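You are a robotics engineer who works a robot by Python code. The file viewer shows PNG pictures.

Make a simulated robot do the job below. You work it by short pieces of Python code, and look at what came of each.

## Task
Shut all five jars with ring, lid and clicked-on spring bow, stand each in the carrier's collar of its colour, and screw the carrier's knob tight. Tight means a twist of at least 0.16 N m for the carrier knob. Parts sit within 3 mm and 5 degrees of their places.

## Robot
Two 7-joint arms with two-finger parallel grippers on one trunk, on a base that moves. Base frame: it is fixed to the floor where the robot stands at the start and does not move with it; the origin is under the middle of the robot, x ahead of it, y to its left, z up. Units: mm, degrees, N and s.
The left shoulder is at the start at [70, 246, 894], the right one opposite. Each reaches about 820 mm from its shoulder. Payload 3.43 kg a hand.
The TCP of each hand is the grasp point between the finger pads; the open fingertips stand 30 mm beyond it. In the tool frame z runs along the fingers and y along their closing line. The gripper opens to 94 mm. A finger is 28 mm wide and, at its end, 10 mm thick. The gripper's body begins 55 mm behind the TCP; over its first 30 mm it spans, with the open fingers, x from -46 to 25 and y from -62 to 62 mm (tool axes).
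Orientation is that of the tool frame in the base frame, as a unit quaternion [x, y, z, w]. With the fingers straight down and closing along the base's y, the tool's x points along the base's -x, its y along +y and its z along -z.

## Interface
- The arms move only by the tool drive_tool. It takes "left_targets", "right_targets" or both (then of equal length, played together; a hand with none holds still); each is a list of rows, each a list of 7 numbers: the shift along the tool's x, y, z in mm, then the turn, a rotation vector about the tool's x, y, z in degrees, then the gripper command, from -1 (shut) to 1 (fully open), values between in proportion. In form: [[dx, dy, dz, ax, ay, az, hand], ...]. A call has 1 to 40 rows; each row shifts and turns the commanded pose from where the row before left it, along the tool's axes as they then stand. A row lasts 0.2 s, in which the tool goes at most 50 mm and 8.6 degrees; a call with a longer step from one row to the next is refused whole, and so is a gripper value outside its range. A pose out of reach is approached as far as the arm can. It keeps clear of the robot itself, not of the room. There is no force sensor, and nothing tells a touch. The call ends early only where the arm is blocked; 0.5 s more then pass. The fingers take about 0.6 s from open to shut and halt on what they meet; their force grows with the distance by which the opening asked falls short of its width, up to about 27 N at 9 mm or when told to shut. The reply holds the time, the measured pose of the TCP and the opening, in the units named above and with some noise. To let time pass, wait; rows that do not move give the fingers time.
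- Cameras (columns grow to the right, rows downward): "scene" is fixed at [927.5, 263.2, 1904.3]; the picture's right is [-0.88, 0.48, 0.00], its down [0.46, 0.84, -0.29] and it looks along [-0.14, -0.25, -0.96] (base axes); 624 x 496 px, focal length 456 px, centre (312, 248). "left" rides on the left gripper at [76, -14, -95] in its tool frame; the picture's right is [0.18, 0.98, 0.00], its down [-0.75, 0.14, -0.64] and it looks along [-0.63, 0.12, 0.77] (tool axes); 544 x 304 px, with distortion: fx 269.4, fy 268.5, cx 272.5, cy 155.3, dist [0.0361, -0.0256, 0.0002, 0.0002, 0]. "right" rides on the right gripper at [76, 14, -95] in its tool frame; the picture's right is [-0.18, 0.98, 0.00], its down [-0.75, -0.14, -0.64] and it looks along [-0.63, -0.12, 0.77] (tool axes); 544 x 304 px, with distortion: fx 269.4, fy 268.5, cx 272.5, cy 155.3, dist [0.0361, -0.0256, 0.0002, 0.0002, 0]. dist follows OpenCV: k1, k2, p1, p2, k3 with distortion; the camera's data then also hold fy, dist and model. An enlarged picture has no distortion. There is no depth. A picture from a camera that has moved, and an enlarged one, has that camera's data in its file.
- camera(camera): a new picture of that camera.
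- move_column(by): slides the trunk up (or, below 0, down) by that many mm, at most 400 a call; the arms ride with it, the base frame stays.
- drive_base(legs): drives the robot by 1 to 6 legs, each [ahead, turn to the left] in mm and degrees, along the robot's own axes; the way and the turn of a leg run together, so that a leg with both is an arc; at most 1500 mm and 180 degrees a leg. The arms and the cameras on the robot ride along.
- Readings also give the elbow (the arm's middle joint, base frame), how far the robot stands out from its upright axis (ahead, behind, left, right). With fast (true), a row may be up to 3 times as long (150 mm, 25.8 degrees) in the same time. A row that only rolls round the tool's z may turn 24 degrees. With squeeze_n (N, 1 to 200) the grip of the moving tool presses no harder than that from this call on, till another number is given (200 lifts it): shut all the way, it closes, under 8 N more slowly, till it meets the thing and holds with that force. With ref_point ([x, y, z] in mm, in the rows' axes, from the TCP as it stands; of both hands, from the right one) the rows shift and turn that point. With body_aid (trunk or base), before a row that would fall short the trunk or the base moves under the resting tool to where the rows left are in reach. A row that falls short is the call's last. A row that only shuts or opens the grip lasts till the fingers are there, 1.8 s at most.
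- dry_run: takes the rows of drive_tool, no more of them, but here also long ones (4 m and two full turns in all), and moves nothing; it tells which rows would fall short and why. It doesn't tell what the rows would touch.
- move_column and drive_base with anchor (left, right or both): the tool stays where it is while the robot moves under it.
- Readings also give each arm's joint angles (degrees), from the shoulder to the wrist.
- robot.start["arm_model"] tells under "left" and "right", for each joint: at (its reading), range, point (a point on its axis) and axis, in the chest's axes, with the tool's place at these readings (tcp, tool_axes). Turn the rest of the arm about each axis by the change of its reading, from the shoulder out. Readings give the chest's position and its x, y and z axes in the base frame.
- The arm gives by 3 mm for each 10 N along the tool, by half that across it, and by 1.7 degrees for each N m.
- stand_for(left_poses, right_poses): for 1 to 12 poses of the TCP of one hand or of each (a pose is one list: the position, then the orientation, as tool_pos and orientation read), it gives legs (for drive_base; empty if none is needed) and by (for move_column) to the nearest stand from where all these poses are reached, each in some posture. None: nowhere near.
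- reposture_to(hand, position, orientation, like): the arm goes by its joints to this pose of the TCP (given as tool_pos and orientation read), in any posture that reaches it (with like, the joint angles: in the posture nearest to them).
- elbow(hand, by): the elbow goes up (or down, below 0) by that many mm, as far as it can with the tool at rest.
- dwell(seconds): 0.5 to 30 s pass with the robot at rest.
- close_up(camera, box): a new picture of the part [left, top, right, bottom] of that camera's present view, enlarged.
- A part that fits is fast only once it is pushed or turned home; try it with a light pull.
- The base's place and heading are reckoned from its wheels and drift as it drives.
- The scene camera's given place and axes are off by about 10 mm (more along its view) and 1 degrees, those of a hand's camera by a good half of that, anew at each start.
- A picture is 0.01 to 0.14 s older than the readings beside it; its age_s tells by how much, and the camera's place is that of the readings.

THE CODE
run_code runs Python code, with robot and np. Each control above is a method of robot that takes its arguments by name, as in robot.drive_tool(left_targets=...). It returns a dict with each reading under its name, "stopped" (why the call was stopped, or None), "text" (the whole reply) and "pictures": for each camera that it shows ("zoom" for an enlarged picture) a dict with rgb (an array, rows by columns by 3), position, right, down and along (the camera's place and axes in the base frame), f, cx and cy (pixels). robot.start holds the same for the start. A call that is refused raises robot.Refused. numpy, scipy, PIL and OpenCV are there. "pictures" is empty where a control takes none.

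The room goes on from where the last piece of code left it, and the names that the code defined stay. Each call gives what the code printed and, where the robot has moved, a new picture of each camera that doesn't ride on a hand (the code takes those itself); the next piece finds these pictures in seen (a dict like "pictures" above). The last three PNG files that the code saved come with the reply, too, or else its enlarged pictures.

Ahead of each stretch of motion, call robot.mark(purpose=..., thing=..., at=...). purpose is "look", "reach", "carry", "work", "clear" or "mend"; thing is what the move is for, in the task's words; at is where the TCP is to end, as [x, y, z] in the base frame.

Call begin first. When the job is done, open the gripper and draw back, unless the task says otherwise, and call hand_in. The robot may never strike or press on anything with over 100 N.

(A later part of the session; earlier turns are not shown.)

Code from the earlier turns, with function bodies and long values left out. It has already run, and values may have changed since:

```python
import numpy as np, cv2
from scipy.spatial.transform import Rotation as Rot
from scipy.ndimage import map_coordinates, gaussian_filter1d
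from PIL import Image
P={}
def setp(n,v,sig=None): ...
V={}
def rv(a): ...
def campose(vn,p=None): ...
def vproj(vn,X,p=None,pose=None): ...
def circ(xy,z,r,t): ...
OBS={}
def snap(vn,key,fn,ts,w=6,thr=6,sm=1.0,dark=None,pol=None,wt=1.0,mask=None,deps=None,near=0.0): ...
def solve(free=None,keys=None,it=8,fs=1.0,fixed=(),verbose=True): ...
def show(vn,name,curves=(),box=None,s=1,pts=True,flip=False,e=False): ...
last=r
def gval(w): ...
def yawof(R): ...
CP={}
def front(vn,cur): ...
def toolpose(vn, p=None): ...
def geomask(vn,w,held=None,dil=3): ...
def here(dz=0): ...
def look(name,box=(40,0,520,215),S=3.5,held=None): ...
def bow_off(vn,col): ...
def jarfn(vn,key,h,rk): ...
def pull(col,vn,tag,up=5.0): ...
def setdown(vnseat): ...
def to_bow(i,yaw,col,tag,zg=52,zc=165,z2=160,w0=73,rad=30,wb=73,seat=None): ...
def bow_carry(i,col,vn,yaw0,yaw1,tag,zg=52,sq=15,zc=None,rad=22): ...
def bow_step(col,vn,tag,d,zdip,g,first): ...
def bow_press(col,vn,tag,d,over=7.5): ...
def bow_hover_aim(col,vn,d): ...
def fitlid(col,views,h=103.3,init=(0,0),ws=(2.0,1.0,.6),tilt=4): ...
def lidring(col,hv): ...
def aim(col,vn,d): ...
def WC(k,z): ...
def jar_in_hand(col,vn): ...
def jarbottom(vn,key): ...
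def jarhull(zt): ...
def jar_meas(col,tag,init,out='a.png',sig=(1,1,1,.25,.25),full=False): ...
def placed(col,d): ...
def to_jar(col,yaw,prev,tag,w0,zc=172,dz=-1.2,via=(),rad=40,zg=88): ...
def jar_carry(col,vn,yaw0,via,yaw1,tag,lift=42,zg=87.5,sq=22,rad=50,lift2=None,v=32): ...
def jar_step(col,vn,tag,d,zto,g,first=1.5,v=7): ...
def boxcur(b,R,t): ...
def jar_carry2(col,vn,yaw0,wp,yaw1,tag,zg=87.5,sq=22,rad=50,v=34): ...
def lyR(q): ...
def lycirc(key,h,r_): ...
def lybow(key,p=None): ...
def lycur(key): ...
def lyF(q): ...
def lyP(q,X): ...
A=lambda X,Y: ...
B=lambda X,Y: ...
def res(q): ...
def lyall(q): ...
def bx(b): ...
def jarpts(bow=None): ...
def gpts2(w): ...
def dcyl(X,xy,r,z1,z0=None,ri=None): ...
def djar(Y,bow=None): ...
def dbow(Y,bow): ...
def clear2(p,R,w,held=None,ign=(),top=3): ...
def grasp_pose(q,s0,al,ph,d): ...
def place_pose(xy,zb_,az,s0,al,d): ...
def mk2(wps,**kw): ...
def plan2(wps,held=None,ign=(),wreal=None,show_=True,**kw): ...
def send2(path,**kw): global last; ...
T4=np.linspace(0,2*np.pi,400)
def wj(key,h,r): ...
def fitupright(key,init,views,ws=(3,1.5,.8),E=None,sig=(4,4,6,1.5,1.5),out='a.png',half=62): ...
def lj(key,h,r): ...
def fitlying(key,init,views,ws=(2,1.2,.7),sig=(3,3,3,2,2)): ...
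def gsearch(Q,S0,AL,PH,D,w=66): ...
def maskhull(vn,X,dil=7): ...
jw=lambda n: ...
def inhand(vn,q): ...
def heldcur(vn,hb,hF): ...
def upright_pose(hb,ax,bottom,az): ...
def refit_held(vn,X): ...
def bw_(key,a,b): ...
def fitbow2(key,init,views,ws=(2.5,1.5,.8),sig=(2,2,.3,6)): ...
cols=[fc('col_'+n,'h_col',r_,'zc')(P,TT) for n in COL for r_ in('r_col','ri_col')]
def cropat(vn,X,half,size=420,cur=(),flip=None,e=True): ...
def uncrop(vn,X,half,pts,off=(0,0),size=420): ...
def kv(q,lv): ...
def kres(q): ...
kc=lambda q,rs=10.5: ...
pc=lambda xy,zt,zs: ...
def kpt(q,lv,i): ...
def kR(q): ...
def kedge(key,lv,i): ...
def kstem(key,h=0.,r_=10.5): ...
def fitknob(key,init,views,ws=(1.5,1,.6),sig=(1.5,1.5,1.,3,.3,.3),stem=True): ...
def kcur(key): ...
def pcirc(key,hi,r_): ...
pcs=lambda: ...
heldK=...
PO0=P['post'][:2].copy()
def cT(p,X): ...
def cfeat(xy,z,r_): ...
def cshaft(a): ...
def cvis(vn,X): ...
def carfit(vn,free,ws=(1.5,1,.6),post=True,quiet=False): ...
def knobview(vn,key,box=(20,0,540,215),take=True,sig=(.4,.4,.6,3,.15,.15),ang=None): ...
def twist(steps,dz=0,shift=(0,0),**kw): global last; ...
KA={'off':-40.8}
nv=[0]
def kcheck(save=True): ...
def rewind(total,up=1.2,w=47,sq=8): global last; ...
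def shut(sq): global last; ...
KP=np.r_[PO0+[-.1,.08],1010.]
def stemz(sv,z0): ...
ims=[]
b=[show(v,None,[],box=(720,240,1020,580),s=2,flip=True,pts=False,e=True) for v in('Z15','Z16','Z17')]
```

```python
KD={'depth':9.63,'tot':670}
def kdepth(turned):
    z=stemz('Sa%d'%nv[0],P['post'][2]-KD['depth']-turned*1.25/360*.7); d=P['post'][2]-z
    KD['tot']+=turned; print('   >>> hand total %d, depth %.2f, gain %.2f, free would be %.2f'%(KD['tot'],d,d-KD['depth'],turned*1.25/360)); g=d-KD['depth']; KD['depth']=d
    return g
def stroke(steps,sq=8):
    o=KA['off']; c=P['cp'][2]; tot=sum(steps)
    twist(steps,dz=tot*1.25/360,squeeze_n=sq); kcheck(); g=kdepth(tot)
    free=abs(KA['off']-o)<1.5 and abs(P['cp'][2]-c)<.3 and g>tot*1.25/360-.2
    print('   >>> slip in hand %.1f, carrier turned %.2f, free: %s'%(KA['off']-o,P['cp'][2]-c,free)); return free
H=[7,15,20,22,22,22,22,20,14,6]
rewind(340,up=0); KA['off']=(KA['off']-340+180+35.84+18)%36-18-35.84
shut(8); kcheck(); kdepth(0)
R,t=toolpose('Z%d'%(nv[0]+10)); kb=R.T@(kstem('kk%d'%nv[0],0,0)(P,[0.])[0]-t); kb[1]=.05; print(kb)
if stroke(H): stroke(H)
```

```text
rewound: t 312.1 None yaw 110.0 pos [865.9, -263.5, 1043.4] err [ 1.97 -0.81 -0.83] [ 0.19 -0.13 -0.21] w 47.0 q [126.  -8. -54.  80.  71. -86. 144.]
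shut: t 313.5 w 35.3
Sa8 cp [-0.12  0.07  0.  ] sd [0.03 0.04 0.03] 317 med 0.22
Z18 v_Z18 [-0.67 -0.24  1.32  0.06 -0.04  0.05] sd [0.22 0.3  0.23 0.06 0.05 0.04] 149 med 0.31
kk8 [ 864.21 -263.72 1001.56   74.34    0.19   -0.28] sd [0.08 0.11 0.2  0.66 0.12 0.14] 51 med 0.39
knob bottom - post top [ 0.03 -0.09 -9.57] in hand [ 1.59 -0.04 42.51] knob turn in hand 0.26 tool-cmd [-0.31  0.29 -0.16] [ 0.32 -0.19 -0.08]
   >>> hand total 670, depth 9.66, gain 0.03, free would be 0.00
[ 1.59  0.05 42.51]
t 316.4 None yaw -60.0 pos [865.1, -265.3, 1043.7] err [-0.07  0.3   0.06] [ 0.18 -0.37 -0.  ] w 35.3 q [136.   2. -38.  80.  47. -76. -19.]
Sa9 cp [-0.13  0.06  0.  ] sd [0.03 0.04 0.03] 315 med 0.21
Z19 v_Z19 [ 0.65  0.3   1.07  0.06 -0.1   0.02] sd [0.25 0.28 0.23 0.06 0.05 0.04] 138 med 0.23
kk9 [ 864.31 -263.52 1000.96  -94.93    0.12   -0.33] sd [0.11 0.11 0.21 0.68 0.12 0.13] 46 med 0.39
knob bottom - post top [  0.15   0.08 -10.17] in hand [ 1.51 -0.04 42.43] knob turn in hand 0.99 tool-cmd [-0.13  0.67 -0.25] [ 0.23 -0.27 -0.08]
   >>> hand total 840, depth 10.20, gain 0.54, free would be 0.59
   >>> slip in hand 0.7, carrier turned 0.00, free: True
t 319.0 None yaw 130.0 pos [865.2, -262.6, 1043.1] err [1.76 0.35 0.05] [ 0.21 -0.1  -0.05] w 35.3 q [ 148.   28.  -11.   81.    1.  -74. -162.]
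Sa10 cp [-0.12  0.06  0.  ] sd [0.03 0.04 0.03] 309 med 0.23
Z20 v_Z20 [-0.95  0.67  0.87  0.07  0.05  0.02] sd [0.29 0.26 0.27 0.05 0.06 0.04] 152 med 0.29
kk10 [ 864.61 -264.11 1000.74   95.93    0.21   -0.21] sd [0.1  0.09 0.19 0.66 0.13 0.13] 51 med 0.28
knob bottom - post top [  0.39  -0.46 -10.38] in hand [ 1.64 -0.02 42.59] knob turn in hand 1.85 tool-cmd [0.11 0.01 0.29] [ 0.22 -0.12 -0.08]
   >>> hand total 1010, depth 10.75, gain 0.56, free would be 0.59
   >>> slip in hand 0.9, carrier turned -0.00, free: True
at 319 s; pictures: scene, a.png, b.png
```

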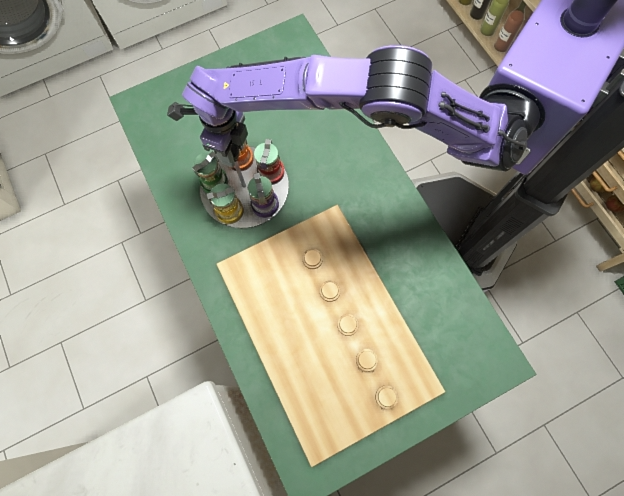

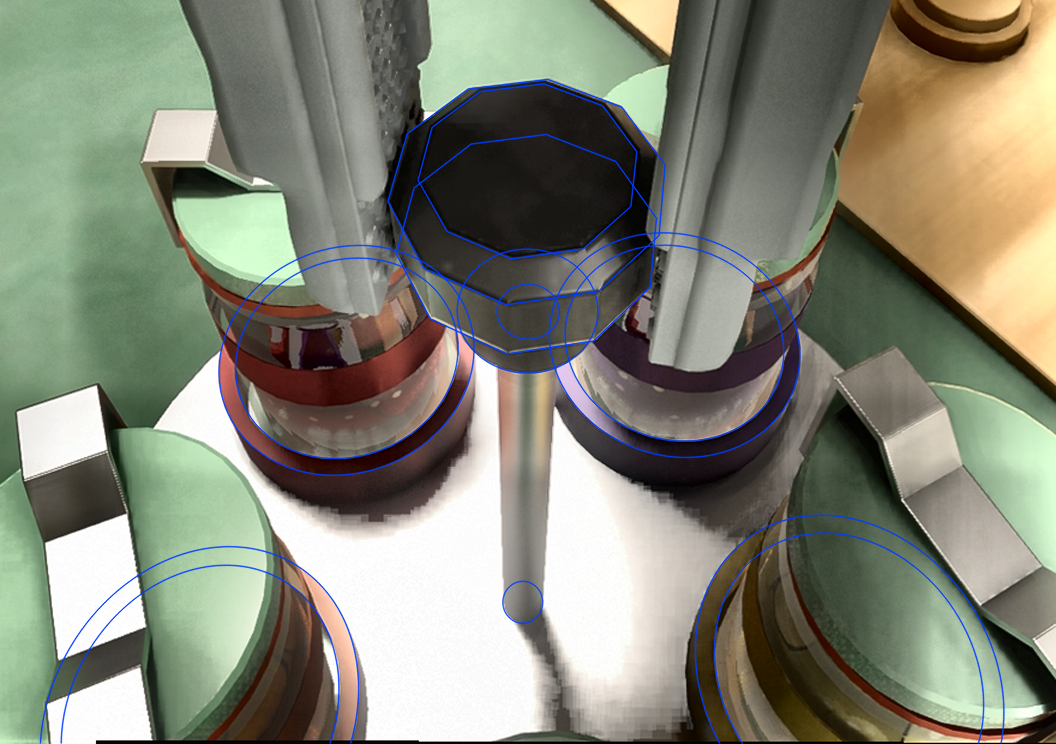

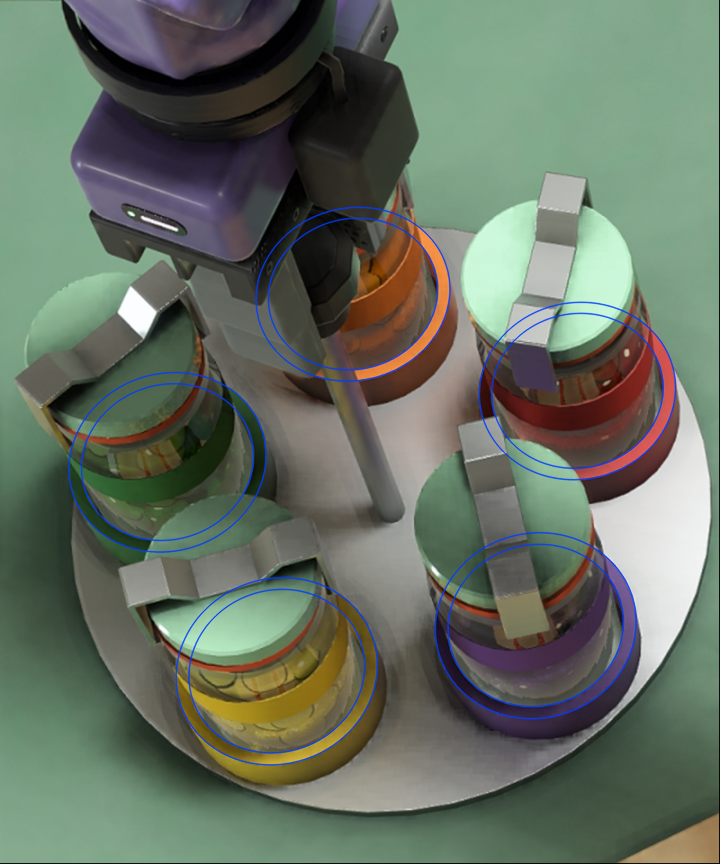

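```python
rewind(340,up=0); KA['off']=(KA['off']-340+180+35.84+18)%36-18-35.84
shut(8); kcheck(); kdepth(0)
R,t=toolpose('Z%d'%(nv[0]+10)); kb=R.T@(kstem('kk%d'%nv[0],0,0)(P,[0.])[0]-t); kb[1]=.05; print(kb)
for steps in ([7,15,21,22,22,21,15,7],[7,15,20,20,15,8],[7,14,17,14,8],[7,14,18,16,10]):
    if not stroke(steps): break
```

```text
rewound: t 323.8 None yaw 110.0 pos [865.0, -262.3, 1043.3] err [1.07 0.39 0.25] [ 0.15 -0.38 -0.21] w 47.0 q [126.  -8. -54.  81.  71. -85. 143.]
shut: t 325.0 w 35.2
Sa11 cp [-0.12  0.06 -0.  ] sd [0.03 0.04 0.03] 317 med 0.21
Z21 v_Z21 [-1.17  0.17  0.11  0.04  0.02 -0.01] sd [0.22 0.3  0.23 0.06 0.05 0.04] 153 med 0.28
kk11 [ 864.23 -263.8  1000.72   59.58    0.14   -0.59] sd [0.08 0.11 0.19 0.64 0.12 0.14] 51 med 0.30
knob bottom - post top [  0.18  -0.18 -10.41] in hand [ 1.67 -0.11 42.61] knob turn in hand -14.41 tool-cmd [-0.51  0.38  0.28] [ 0.15 -0.53 -0.17]
   >>> hand total 1010, depth 10.83, gain 0.08, free would be 0.00
[ 1.67  0.05 42.61]
t 327.1 None yaw -20.0 pos [865.8, -266.0, 1042.9] err [-0.21 -1.1   0.3 ] [ 0.26 -0.51  0.19] w 35.1 q [134.  -1. -42.  80.  54. -78.  19.]
Sa12 cp [-0.12  0.05  0.  ] sd [0.03 0.04 0.03] 313 med 0.21
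Z22 v_Z22 [-0.04 -0.04 -0.24  0.05 -0.01  0.11] sd [0.34 0.18 0.28 0.04 0.07 0.04] 163 med 0.26
kk12 [ 864.47 -263.53 1000.05  -68.84    0.17   -0.29] sd [0.14 0.07 0.23 0.64 0.14 0.11] 51 med 0.49
knob bottom - post top [  0.29   0.11 -11.08] in hand [ 1.46 -0.09 42.94] knob turn in hand -13.19 tool-cmd [-0.27  0.88  0.4 ] [ 0.19 -0.36  0.19]
   >>> hand total 1140, depth 7.95, gain -2.88, free would be 0.45
   >>> slip in hand 1.2, carrier turned 0.00, free: False
at 327 s; pictures: scene, a.png, b.png
```

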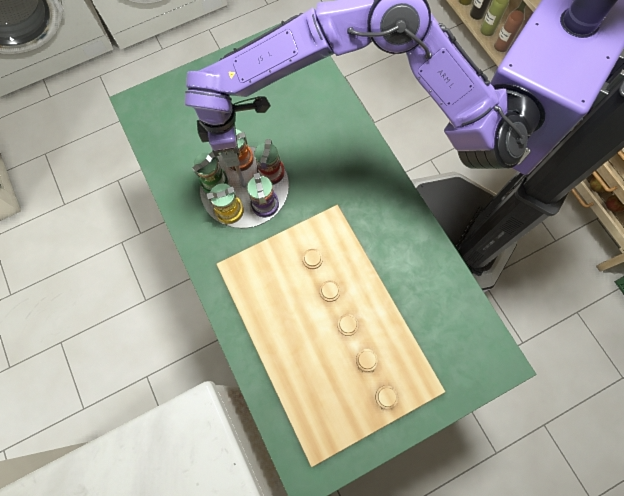

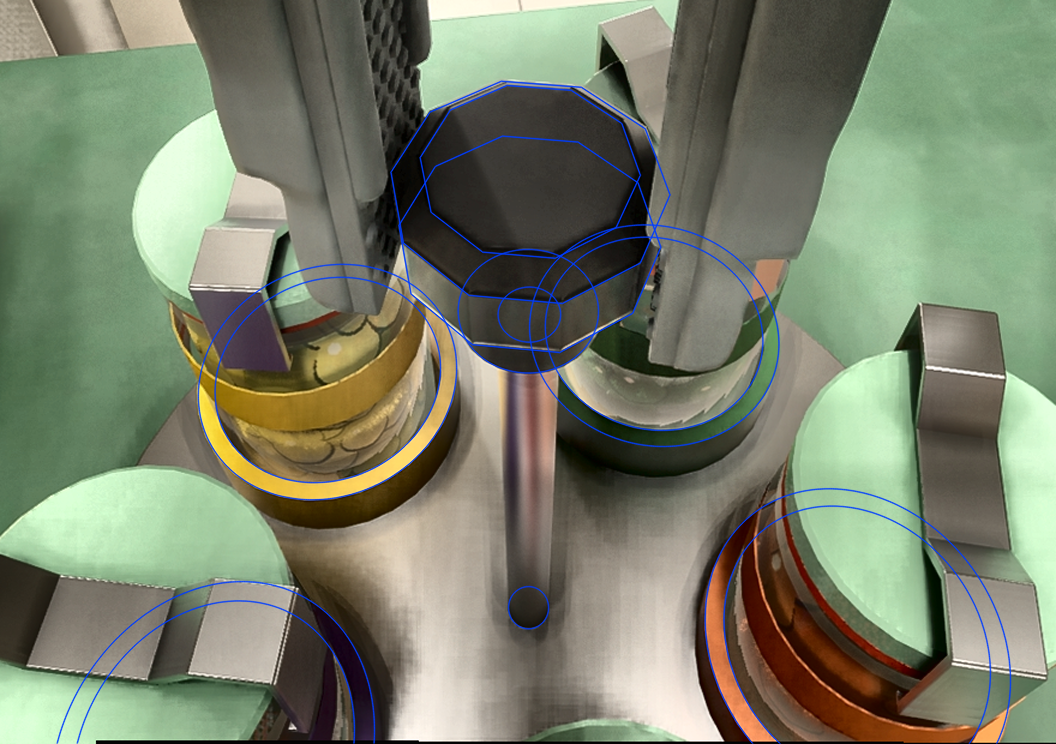

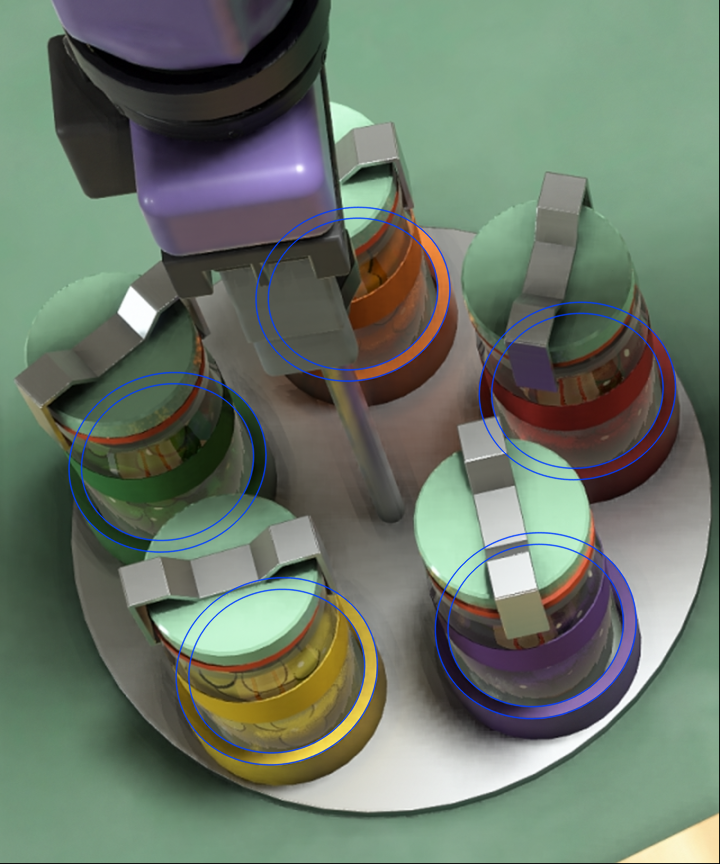

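```python
KD['depth']=10.8+.43
for steps in ([7,15,20,20,15,8],[6,12,14,12,6],[6,12,14,12,6]):
    if not stroke(steps): break
```

```text
t 328.8 None yaw -105.0 pos [865.1, -265.3, 1043.1] err [1.13 0.58 0.8 ] [ 0.37 -0.29 -0.21] w 35.1 q [140.   7. -31.  80.  37. -73. -59.]
Sa13 cp [-0.12  0.05 -0.  ] sd [0.03 0.04 0.03] 299 med 0.22
Z23 v_Z23 [-0.78 -0.13  0.58 -0.02 -0.04  0.19] sd [0.18 0.33 0.22 0.07 0.04 0.04] 153 med 0.22
kk13 [ 863.85 -263.86  999.2  -153.69    0.37   -0.41] sd [0.07 0.12 0.19 0.68 0.12 0.14] 50 med 0.39
knob bottom - post top [ -0.28  -0.13 -11.92] in hand [ 1.29 -0.38 42.83] knob turn in hand -12.86 tool-cmd [-0.2   0.5  -0.28] [ 0.46 -0.39  0.01]
   >>> hand total 1225, depth 13.13, gain 1.90, free would be 0.30
   >>> slip in hand 0.3, carrier turned -0.00, free: True
t 330.4 None yaw -155.0 pos [864.5, -264.9, 1041.8] err [ 1.59  0.04 -0.33] [ 0.07 -0.34 -0.18] w 35.1 q [ 144.   14.  -24.   81.   24.  -72. -102.]
Sa14 cp [-0.11  0.05  0.01] sd [0.03 0.04 0.03] 325 med 0.20
Z24 v_Z24 [-0.55  0.71 -0.57 -0.02 -0.   -0.05] sd [0.3  0.25 0.27 0.05 0.06 0.04] 168 med 0.29
kk14 [ 864.13 -263.37  999.65 -202.93    0.1    -0.38] sd [0.11 0.08 0.2  0.69 0.13 0.13] 50 med 0.39
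knob bottom - post top [ -0.02   0.24 -11.47] in hand [ 1.6  -0.33 42.48] knob turn in hand -12.03 tool-cmd [-0.18  0.52 -0.  ] [ 0.17 -0.34 -0.06]
   >>> hand total 1275, depth 11.82, gain -1.31, free would be 0.17
   >>> slip in hand 0.8, carrier turned 0.01, free: False
at 330 s; pictures: scene, a.png, b.png
```

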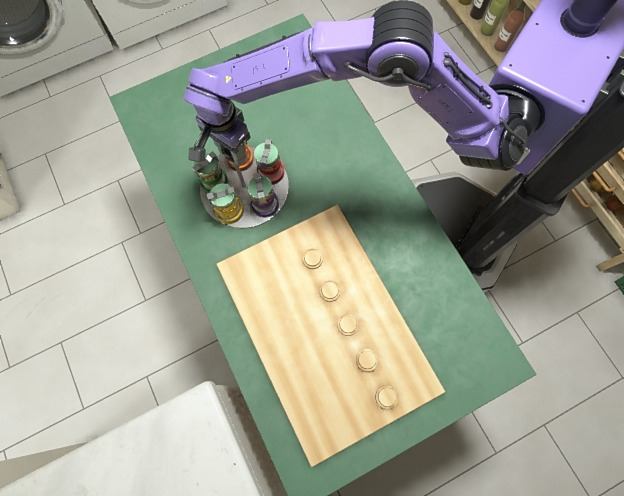

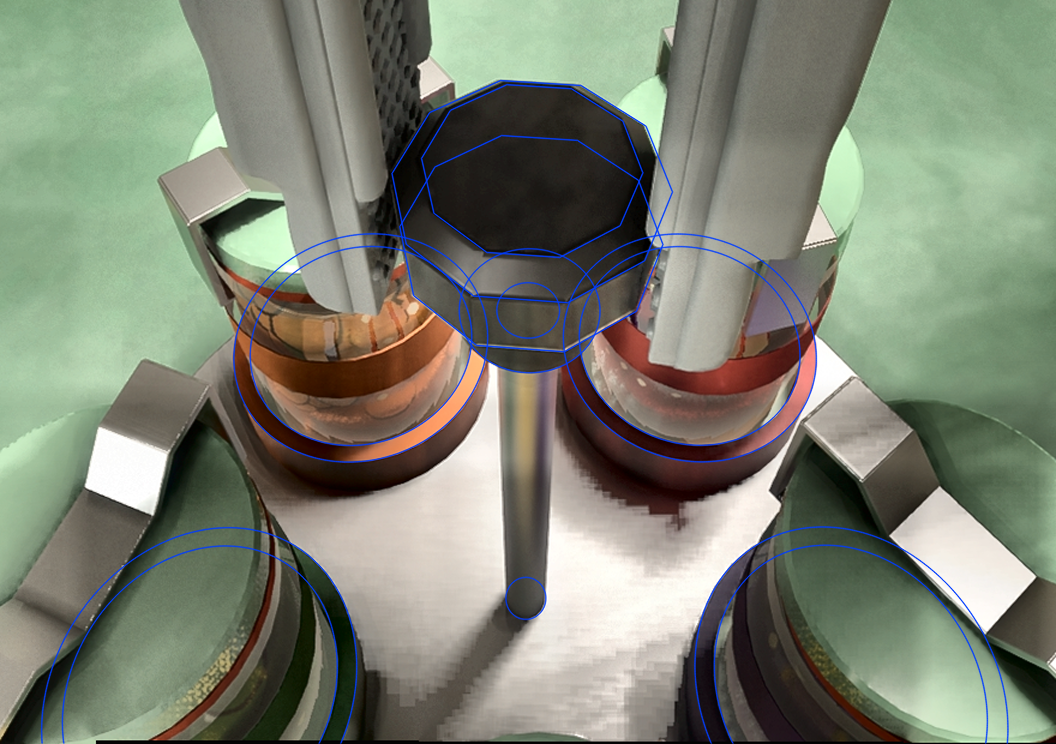

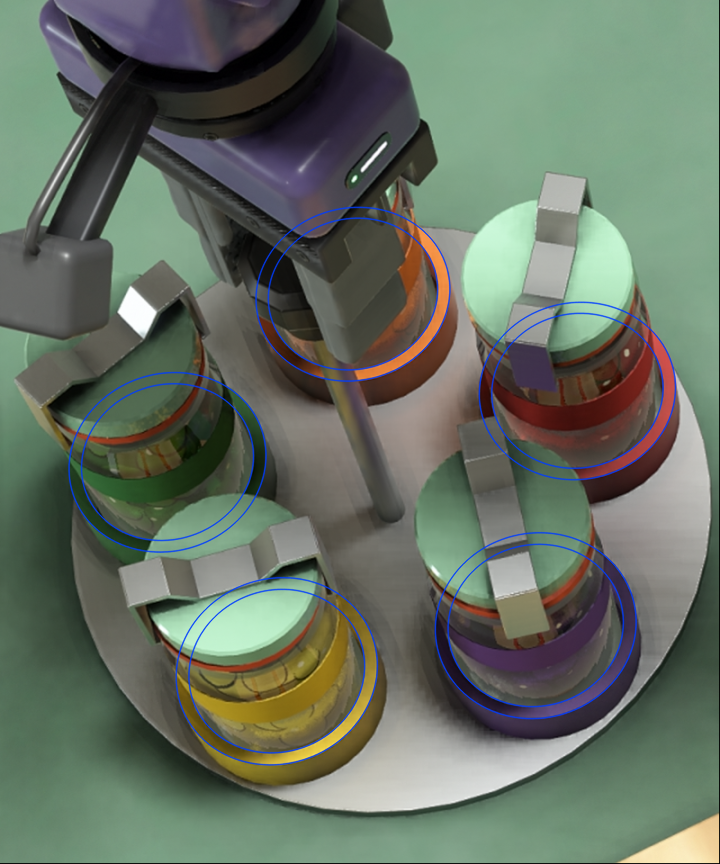

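```python
def stroke(steps,sq=8):
    o=KA['off']; c=P['cp'][2]; tot=sum(steps)
    twist(steps,dz=tot*1.25/360*.5,squeeze_n=sq); kcheck(); g=kdepth(tot)
    free=abs(KA['off']-o)<1.8 and abs(P['cp'][2]-c)<.3
    print('   >>> slip in hand %.1f, carrier turned %.2f, free: %s'%(KA['off']-o,P['cp'][2]-c,free)); return free
for steps in ([5,10,13,11,6],[4,9,12,10,5]):
    if not stroke(steps): break
print(last["left joints allow a turn about the tool's z of"])
```

```text
t 332.0 None yaw 160.0 pos [864.1, -263.7, 1042.9] err [ 1.21 -0.04  0.85] [ 0.24 -0.62 -0.04] w 35.1 q [ 147.   22.  -16.   81.    9.  -72. -138.]
Sa15 cp [-0.12  0.05  0.  ] sd [0.04 0.04 0.03] 304 med 0.23
Z25 v_Z25 [ 1.03  1.06  0.8   0.02 -0.03  0.08] sd [0.33 0.18 0.23 0.04 0.07 0.04] 141 med 0.31
kk15 [ 864.38 -263.79  999.69  111.21    0.27   -0.72] sd [0.12 0.06 0.19 0.62 0.14 0.11] 51 med 0.33
knob bottom - post top [  0.39  -0.11 -11.43] in hand [ 1.84  0.09 42.15] knob turn in hand -12.98 tool-cmd [-0.36  0.55 -0.23] [ 0.19 -0.62  0.03]
   >>> hand total 1320, depth 9.50, gain -2.31, free would be 0.16
   >>> slip in hand -1.0, carrier turned -0.00, free: True
t 333.4 None yaw 120.0 pos [863.9, -262.3, 1041.3] err [ 0.24  0.5  -0.68] [ 0.18 -0.37 -0.26] w 35.3 q [ 150.   36.   -3.   81.  -10.  -77. -164.]
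Sa16 cp [-0.14  0.05  0.01] sd [0.03 0.04 0.03] 312 med 0.21
Z26 v_Z26 [-0.62  0.3  -0.6   0.04 -0.    0.12] sd [0.26 0.29 0.26 0.06 0.05 0.04] 150 med 0.32
kk16 [ 864.55 -263.92  999.78   72.08    0.21   -0.34] sd [0.09 0.1  0.19 0.67 0.12 0.13] 49 med 0.32
knob bottom - post top [  0.41  -0.26 -11.35] in hand [ 2.01 -0.11 42.14] knob turn in hand -12.00 tool-cmd [-0.29  0.52 -0.07] [ 0.18 -0.32 -0.08]
   >>> hand total 1360, depth 11.99, gain 2.49, free would be 0.14
   >>> slip in hand 1.0, carrier turned 0.00, free: True
[30.0, -360.0]
at 333 s; pictures: scene, a.png, b.png
```

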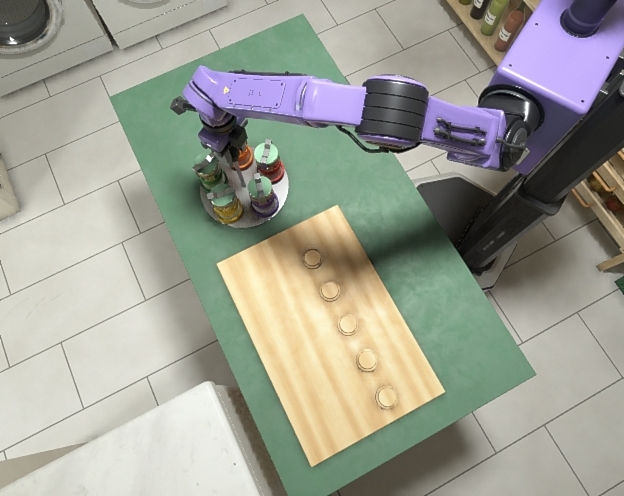

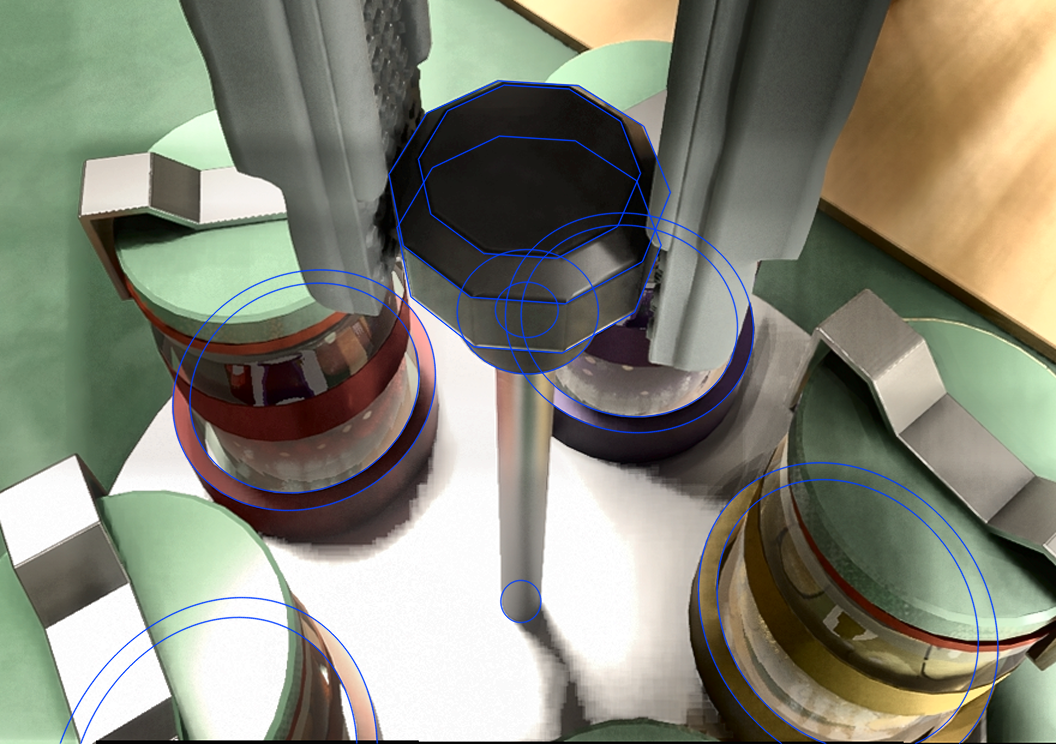

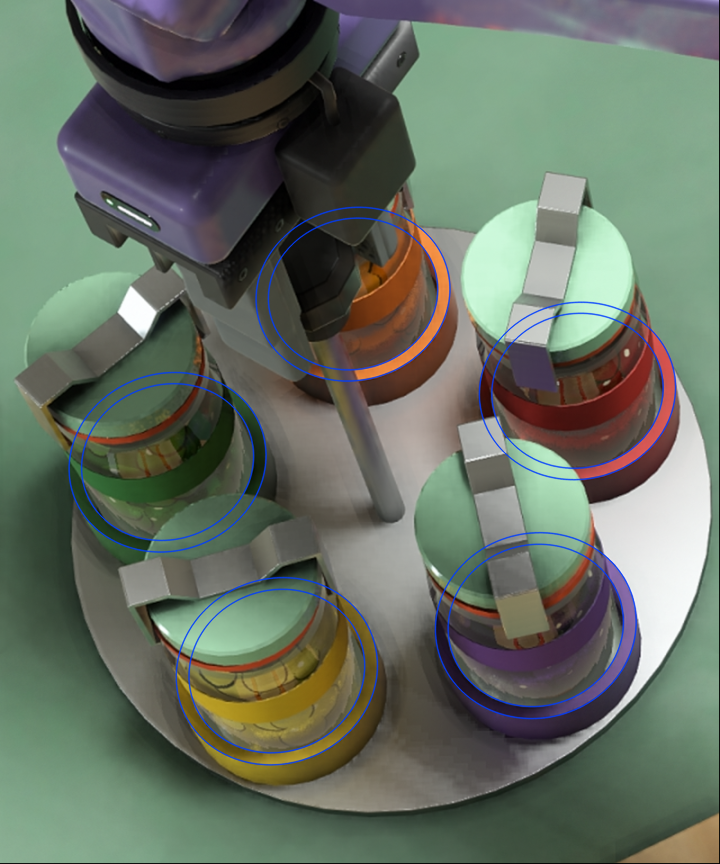

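```python
rewind(190,up=0); KA['off']=(KA['off']-190+180+35.84+18)%36-18-35.84
shut(8); kcheck(); kdepth(0)
R,t=toolpose('Z%d'%(nv[0]+10)); kb=R.T@(kstem('kk%d'%nv[0],0,0)(P,[0.])[0]-t); kb[1]=.05; print(kb)
for steps in ([5,10,10,5],[5,10,10,5],[5,10,10,5]):
    if not stroke(steps): break
```

```text
rewound: t 336.6 None yaw -50.0 pos [866.7, -265.8, 1042.6] err [ 1.21 -0.21  0.62] [ 0.16 -0.2   0.1 ] w 47.0 q [139.   6. -33.  80.  39. -74.  -5.]
shut: t 337.8 w 35.4
Sa17 cp [-0.15  0.04 -0.  ] sd [0.03 0.04 0.03] 312 med 0.20
Z27 v_Z27 [ 0.24 -1.01  0.12 -0.07  0.01  0.09] sd [0.28 0.25 0.23 0.05 0.06 0.04] 144 med 0.21
kk17 [ 864.44 -263.9   998.96  -71.8     0.18   -0.05] sd [0.1  0.1  0.2  0.67 0.13 0.12] 50 med 0.39
knob bottom - post top [  0.18  -0.24 -12.17] in hand [ 1.74 -0.14 42.9 ] knob turn in hand 14.25 tool-cmd [ 0.21  0.31 -0.13] [ 0.3   0.02 -0.22]
   >>> hand total 1360, depth 11.97, gain -0.03, free would be 0.00
[ 1.74  0.05 42.9 ]
t 339.0 None yaw -80.0 pos [864.9, -266.7, 1041.0] err [ 0.24 -0.75 -0.93] [ 0.25 -0.06 -0.34] w 35.4 q [141.  10. -28.  80.  32. -73. -32.]
Sa18 cp [-0.12  0.05  0.01] sd [0.04 0.04 0.03] 295 med 0.23
Z28 v_Z28 [-1.24  0.33  0.7   0.05 -0.06  0.11] sd [0.21 0.32 0.25 0.07 0.04 0.04] 177 med 0.27
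kk18 [ 864.27 -263.59  999.3  -102.25    0.13   -0.1 ] sd [0.08 0.12 0.2  0.68 0.11 0.14] 50 med 0.35
knob bottom - post top [  0.01   0.03 -11.83] in hand [ 1.91 -0.13 42.58] knob turn in hand 13.79 tool-cmd [ 0.06  0.34 -0.06] [ 0.29 -0.07 -0.2 ]
   >>> hand total 1390, depth 12.06, gain 0.09, free would be 0.10
   >>> slip in hand -0.5, carrier turned 0.02, free: True
t 340.3 None yaw -110.0 pos [864.0, -265.6, 1041.4] err [ 0.23  0.24 -0.48] [ 0.39 -0.15 -0.04] w 35.4 q [143.  14. -23.  80.  23. -72. -56.]
Sa19 cp [-0.14  0.03 -0.  ] sd [0.04 0.04 0.03] 300 med 0.22
Z29 v_Z29 [-0.48 -0.51 -0.31 -0.04 -0.1   0.14] sd [0.18 0.33 0.22 0.07 0.04 0.04] 150 med 0.22
kk19 [ 864.06 -263.55  998.55 -131.09    0.16   -0.23] sd [0.07 0.12 0.19 0.67 0.11 0.14] 50 med 0.40
knob bottom - post top [ -0.13   0.1  -12.58] in hand [ 1.64 -0.27 42.98] knob turn in hand 14.59 tool-cmd [-0.09  0.49 -0.36] [ 0.31 -0.23  0.17]
   >>> hand total 1420, depth 12.15, gain 0.09, free would be 0.10
   >>> slip in hand 0.8, carrier turned -0.02, free: True
t 341.6 None yaw -140.0 pos [863.1, -266.9, 1041.3] err [ 0.06 -1.59 -0.52] [ 0.23 -0.28 -0.01] w 35.8 q [146.  19. -19.  81.  15. -72. -81.]
Sa20 cp [-0.12  0.04  0.  ] sd [0.03 0.04 0.03] 324 med 0.21
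Z30 v_Z30 [-1.32  1.44  0.85 -0.05 -0.04  0.09] sd [0.25 0.28 0.23 0.06 0.05 0.04] 163 med 0.30
kk20 [ 864.23 -263.8   998.17 -158.03    0.3    -0.3 ] sd [0.11 0.12 0.23 0.79 0.13 0.13] 49 med 0.86
knob bottom - post top [  0.05  -0.09 -12.96] in hand [ 2.16 -0.06 43.25] knob turn in hand 17.71 tool-cmd [-0.52 -0.02 -0.43] [ 0.29 -0.29  0.1 ]
   >>> hand total 1450, depth 12.22, gain 0.07, free would be 0.10
   >>> slip in hand 3.1, carrier turned 0.00, free: False
at 342 s; pictures: scene, a.png, b.png
```

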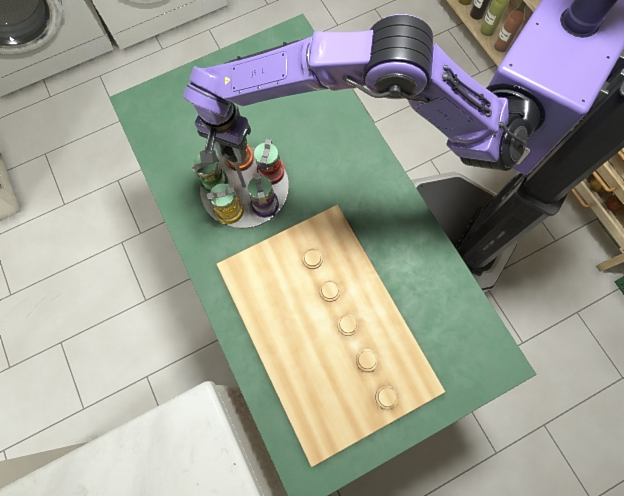

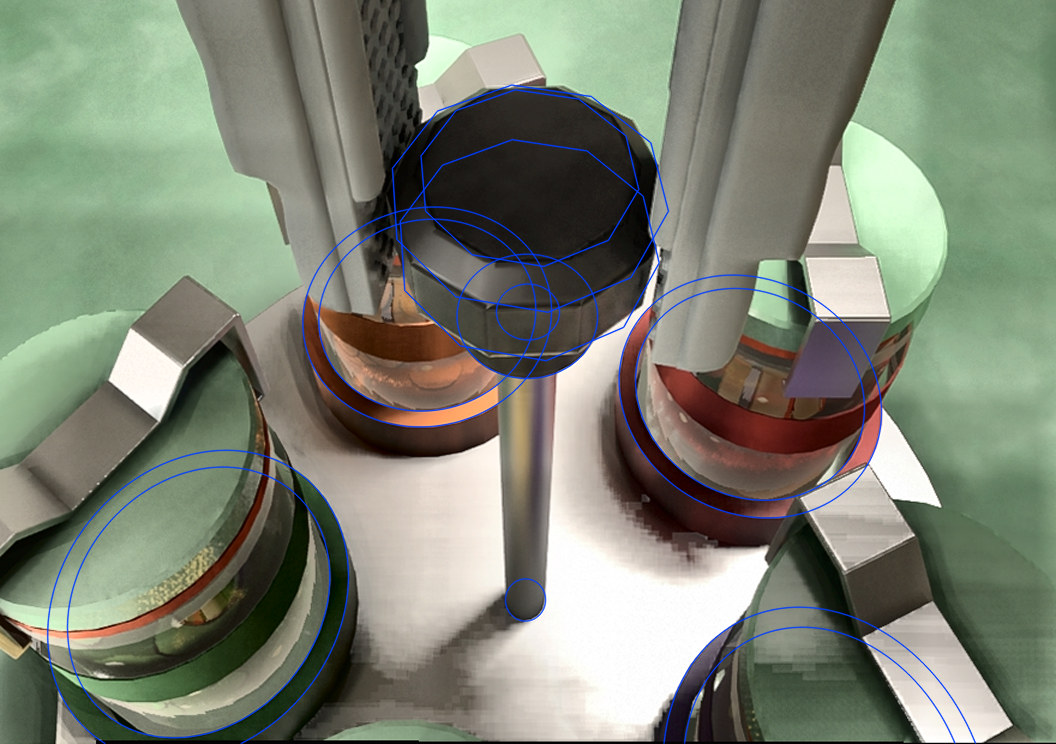

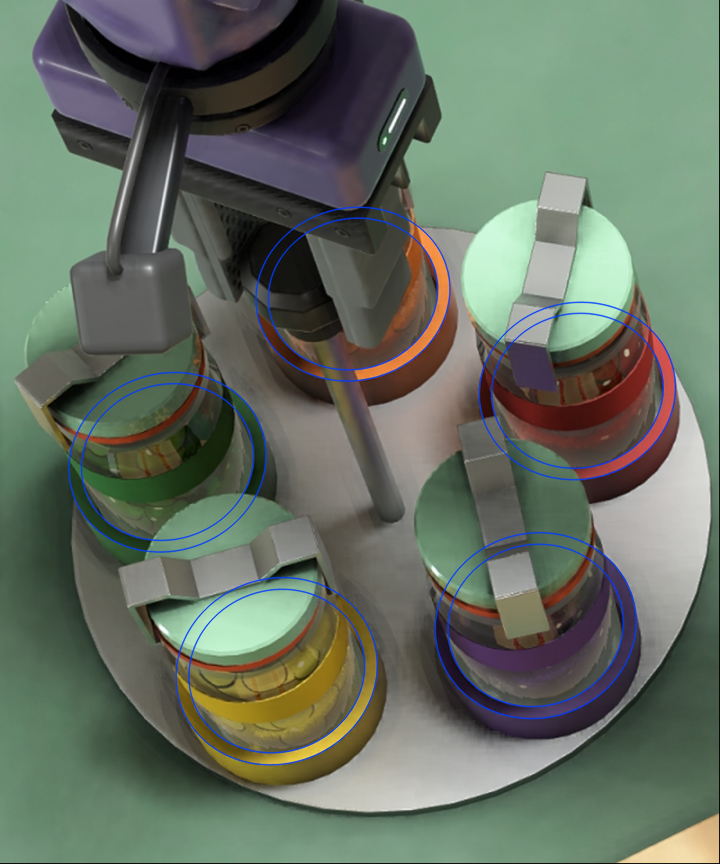

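```python
def kangle(hv):
    """knob's angle (mod 36) by a search over its edges, its centre fixed on the post"""
    q0=np.r_[PO0+P['cp'][:2],P['post'][2]-12.2,0,0,0]; im=V[hv]['rgb'].astype(np.float32).mean(2)**.5; im=cv2.GaussianBlur(im,(0,0),1.)
    G=np.hypot(cv2.Sobel(im,cv2.CV_32F,1,0),cv2.Sobel(im,cv2.CV_32F,0,1)); G=np.minimum(G,np.percentile(G,97)); occ=geomask(hv,V[hv]['w'])>0; best=[]
    for a in np.arange(0,36,1.):
        q=q0.copy(); q[3]=a; X=np.vstack([kedge('x',lv,i)({'x':q},np.linspace(0,1,12)) for lv in('top','st') for i in range(10)]); uv=vproj(hv,X)
        m=~occ[uv[:,1].astype(int),uv[:,0].astype(int)]
        best.append(max(map_coordinates(G,[uv[m,1]+dy,uv[m,0]+dx],order=1).mean() for dx in range(-4,5,2) for dy in range(-6,7,2)))
    a=float(np.argmax(best)); R,t=toolpose(hv)
    cur=fitknob('kx',np.r_[q0[:3],a,0,0],[hv],sig=(.5,.5,.4,4,.15,.15),ws=(1,.7,.5))
    return P['kx'][3]%36,cur
for hv in('Z27','Z28','Z29','Z30'): a,cur=kangle(hv); print(hv,'knob %.1f (mod 36), hand %.2f, in hand %.1f'%(a,yawof(toolpose(hv)[0]),(a-yawof(toolpose(hv)[0]))%36))
a0=a; KA['off']=(a-yawof(toolpose('Z30')[0]))%36-36
twist([3,5,5,2],squeeze_n=18)
kcheck(); hv='Z%d'%(nv[0]+10); a,cur=kangle(hv); kdepth(15)
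print('knob turned %.1f, in hand %.1f, carrier %.2f'%((a-a0+27)%36-27,(a-yawof(toolpose(hv)[0]))%36,P['cp'][2]))
show(hv,'a.png',front(hv,cur),box=(620,140,1100,620),flip=True,s=1.8,pts=False,e=True)
```

```text
kx [ 864.45 -263.91  998.93    0.18   -0.05   -0.02] sd [0.1  0.1  0.19 0.67 0.13 0.12] 50 med 0.38
Z27 knob 0.2 (mod 36), hand -50.22, in hand 14.4
kx [ 864.27 -263.62  999.26    5.92   -0.06   -0.01] sd [0.07 0.11 0.19 0.66 0.11 0.14] 50 med 0.35
Z28 knob 5.9 (mod 36), hand -80.20, in hand 14.1
kx [ 864.06 -263.53  998.59   13.03   -0.02   -0.02] sd [0.07 0.11 0.18 0.66 0.11 0.14] 49 med 0.22
Z29 knob 13.0 (mod 36), hand -109.83, in hand 14.9
kx [ 864.06 -263.39  998.54   34.72    0.03   -0.07] sd [0.1  0.1  0.2  0.66 0.13 0.13] 50 med 0.42
Z30 knob 34.7 (mod 36), hand -139.90, in hand 30.6
t 342.9 None yaw -155.0 pos [862.7, -266.5, 1041.2] err [-0.11 -1.58 -0.62] [ 0.19 -0.31  0.54] w 35.0 q [147.  22. -16.  81.  10. -72. -93.]
Sa21 cp [-0.12  0.04 -0.  ] sd [0.03 0.04 0.03] 328 med 0.23
Z31 v_Z31 [-0.69 -0.29 -0.06  0.08  0.09 -0.13] sd [0.32 0.28 0.36 0.06 0.07 0.05] 97 med 0.58
kk21 [ 864.46 -264.21  997.94 -158.5     0.24   -0.43] sd [0.12 0.09 0.21 0.72 0.13 0.12] 48 med 0.44
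knob bottom - post top [  0.34  -0.53 -13.19] in hand [ 2.41 -0.42 42.8 ] knob turn in hand 31.95 tool-cmd [-0.49 -0.84 -1.12] [ 0.32 -0.44  0.39]
kx [ 864.69 -264.09  998.34   21.63    0.03   -0.14] sd [0.11 0.09 0.2  0.72 0.13 0.13] 48 med 0.50
   >>> hand total 1465, depth 12.33, gain 0.11, free would be 0.05
knob turned -13.1, in hand 32.2, carrier -0.00
at 343 s; pictures: scene, b.png, a.png
```

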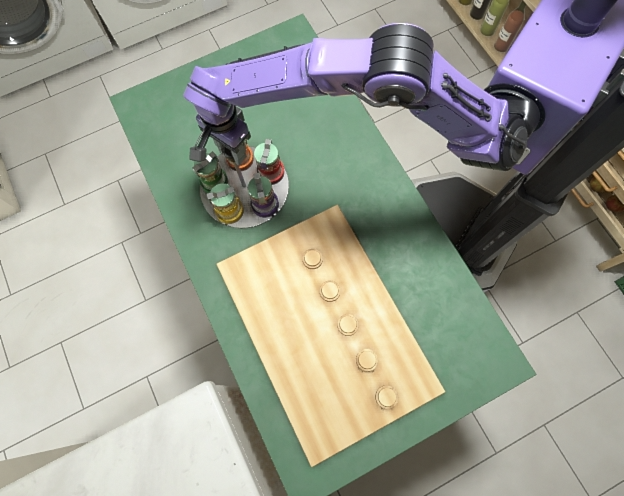

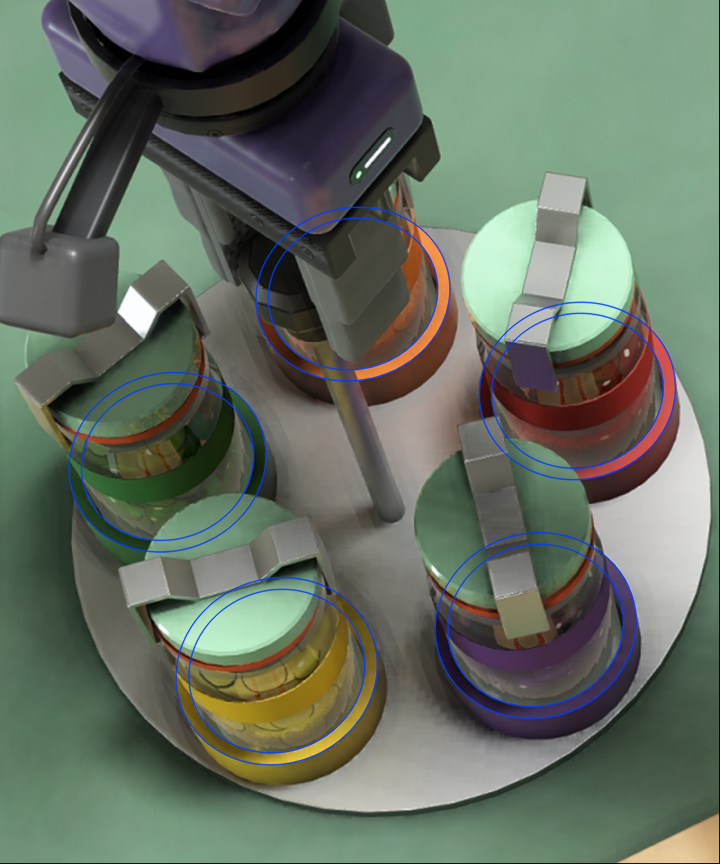

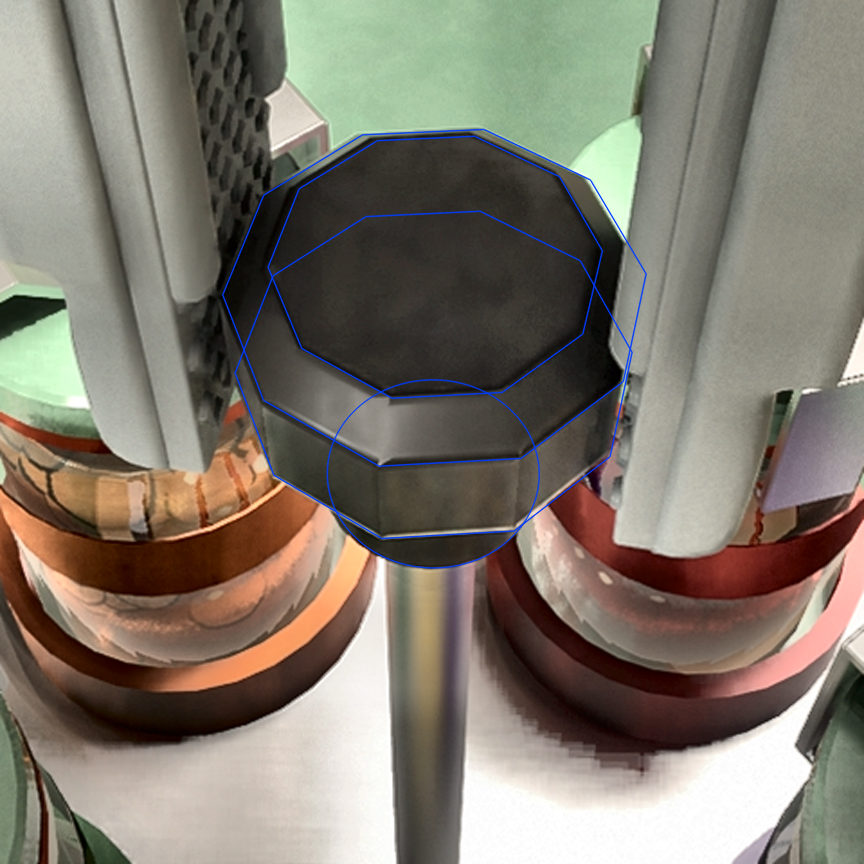

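```python
def viewyaw(hv):
    R,t=toolpose(hv); occ0=geomask(hv,V[hv]['w']); V[hv]['occ']=(occ0>0)|maskhull(hv,t+heldK@R.T,15)
    setp('v_'+hv,P['v_'+hv],[1.5,1.5,1.5,.4,.4,.4]); carfit(hv,'v_'+hv,ws=(3,2,1.5,1,.6)); V[hv]['occ']=occ0
    return yawof(toolpose(hv)[0])
y1=viewyaw('Z31'); print('loaded',y1,'cmd',CP['yaw'])
for hv,cy in(('Z12',-150),('Z24',-155),('Z29',-110),('Z30',-140)): print(hv,'lag %.2f'%(viewyaw(hv)-cy))
robot.mark(purpose='clear',thing='carrier knob',at=[float(v) for v in here()+[-60,0,90]])
last=robot.drive_tool(left_targets=[[0,0,0,0,0,0,gval(58)]],squeeze_n=200); CP['w']=58
Rm=Rot.from_quat(last['left_orientation']).as_matrix(); print(np.degrees(Rot.from_matrix(Rm@CP['R'].T).as_rotvec()),last['left_grip_width'])
look('Z40',box=(20,0,540,215),S=3.4); y2=viewyaw('Z40'); print('free',y2,'spring-back %.2f deg = %.2f N m'%(y1-y2,(y1-y2)/1.7))
a2,cur=kangle('Z40'); a1,_=kangle('Z31'); print('knob before %.1f after %.1f'%(a1,a2))
show('Z40','a.png',front('Z40',cur+cols),flip=True,s=.9,pts=False)
```

```text
Z31 v_Z31 [-1.07  1.43  0.45 -0.09  0.18  0.22] sd [0.75 0.58 0.45 0.12 0.16 0.04] 167 med 0.27
loaded -154.269501523821 cmd -154.9999999999999
Z12 v_Z12 [-0.16  0.88  0.78 -0.09  0.03  0.19] sd [0.71 0.62 0.45 0.13 0.15 0.04] 164 med 0.27
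Z12 lag -0.06
Z24 v_Z24 [-0.2   1.06 -0.9  -0.11  0.07 -0.08] sd [0.78 0.58 0.47 0.12 0.16 0.04] 166 med 0.27
Z24 lag -0.09
Z29 v_Z29 [-0.78 -0.27 -0.34 -0.08 -0.15  0.2 ] sd [0.25 0.88 0.4  0.19 0.06 0.04] 149 med 0.26
Z29 lag 0.23
Z30 v_Z30 [-1.39  2.08  0.75 -0.18 -0.05  0.14] sd [0.56 0.68 0.39 0.15 0.12 0.04] 159 med 0.27
Z30 lag 0.15
[ 0.19 -0.31 -0.04] 58.0
Z40 v_Z40 [ 0.07  1.19 -0.32 -0.05  0.07  0.1 ] sd [0.78 0.57 0.46 0.12 0.16 0.04] 157 med 0.28
free -154.92336983776852 spring-back 0.65 deg = 0.38 N m
kx [ 864.32 -263.22  999.01   21.84   -0.04   -0.1 ] sd [0.11 0.08 0.19 0.65 0.13 0.13] 53 med 0.48
kx [ 864.24 -263.18  998.81   21.91   -0.02   -0.08] sd [0.11 0.09 0.2  0.71 0.13 0.13] 48 med 0.43
knob before 21.9 after 21.8
at 344 s; pictures: scene, a.png
```

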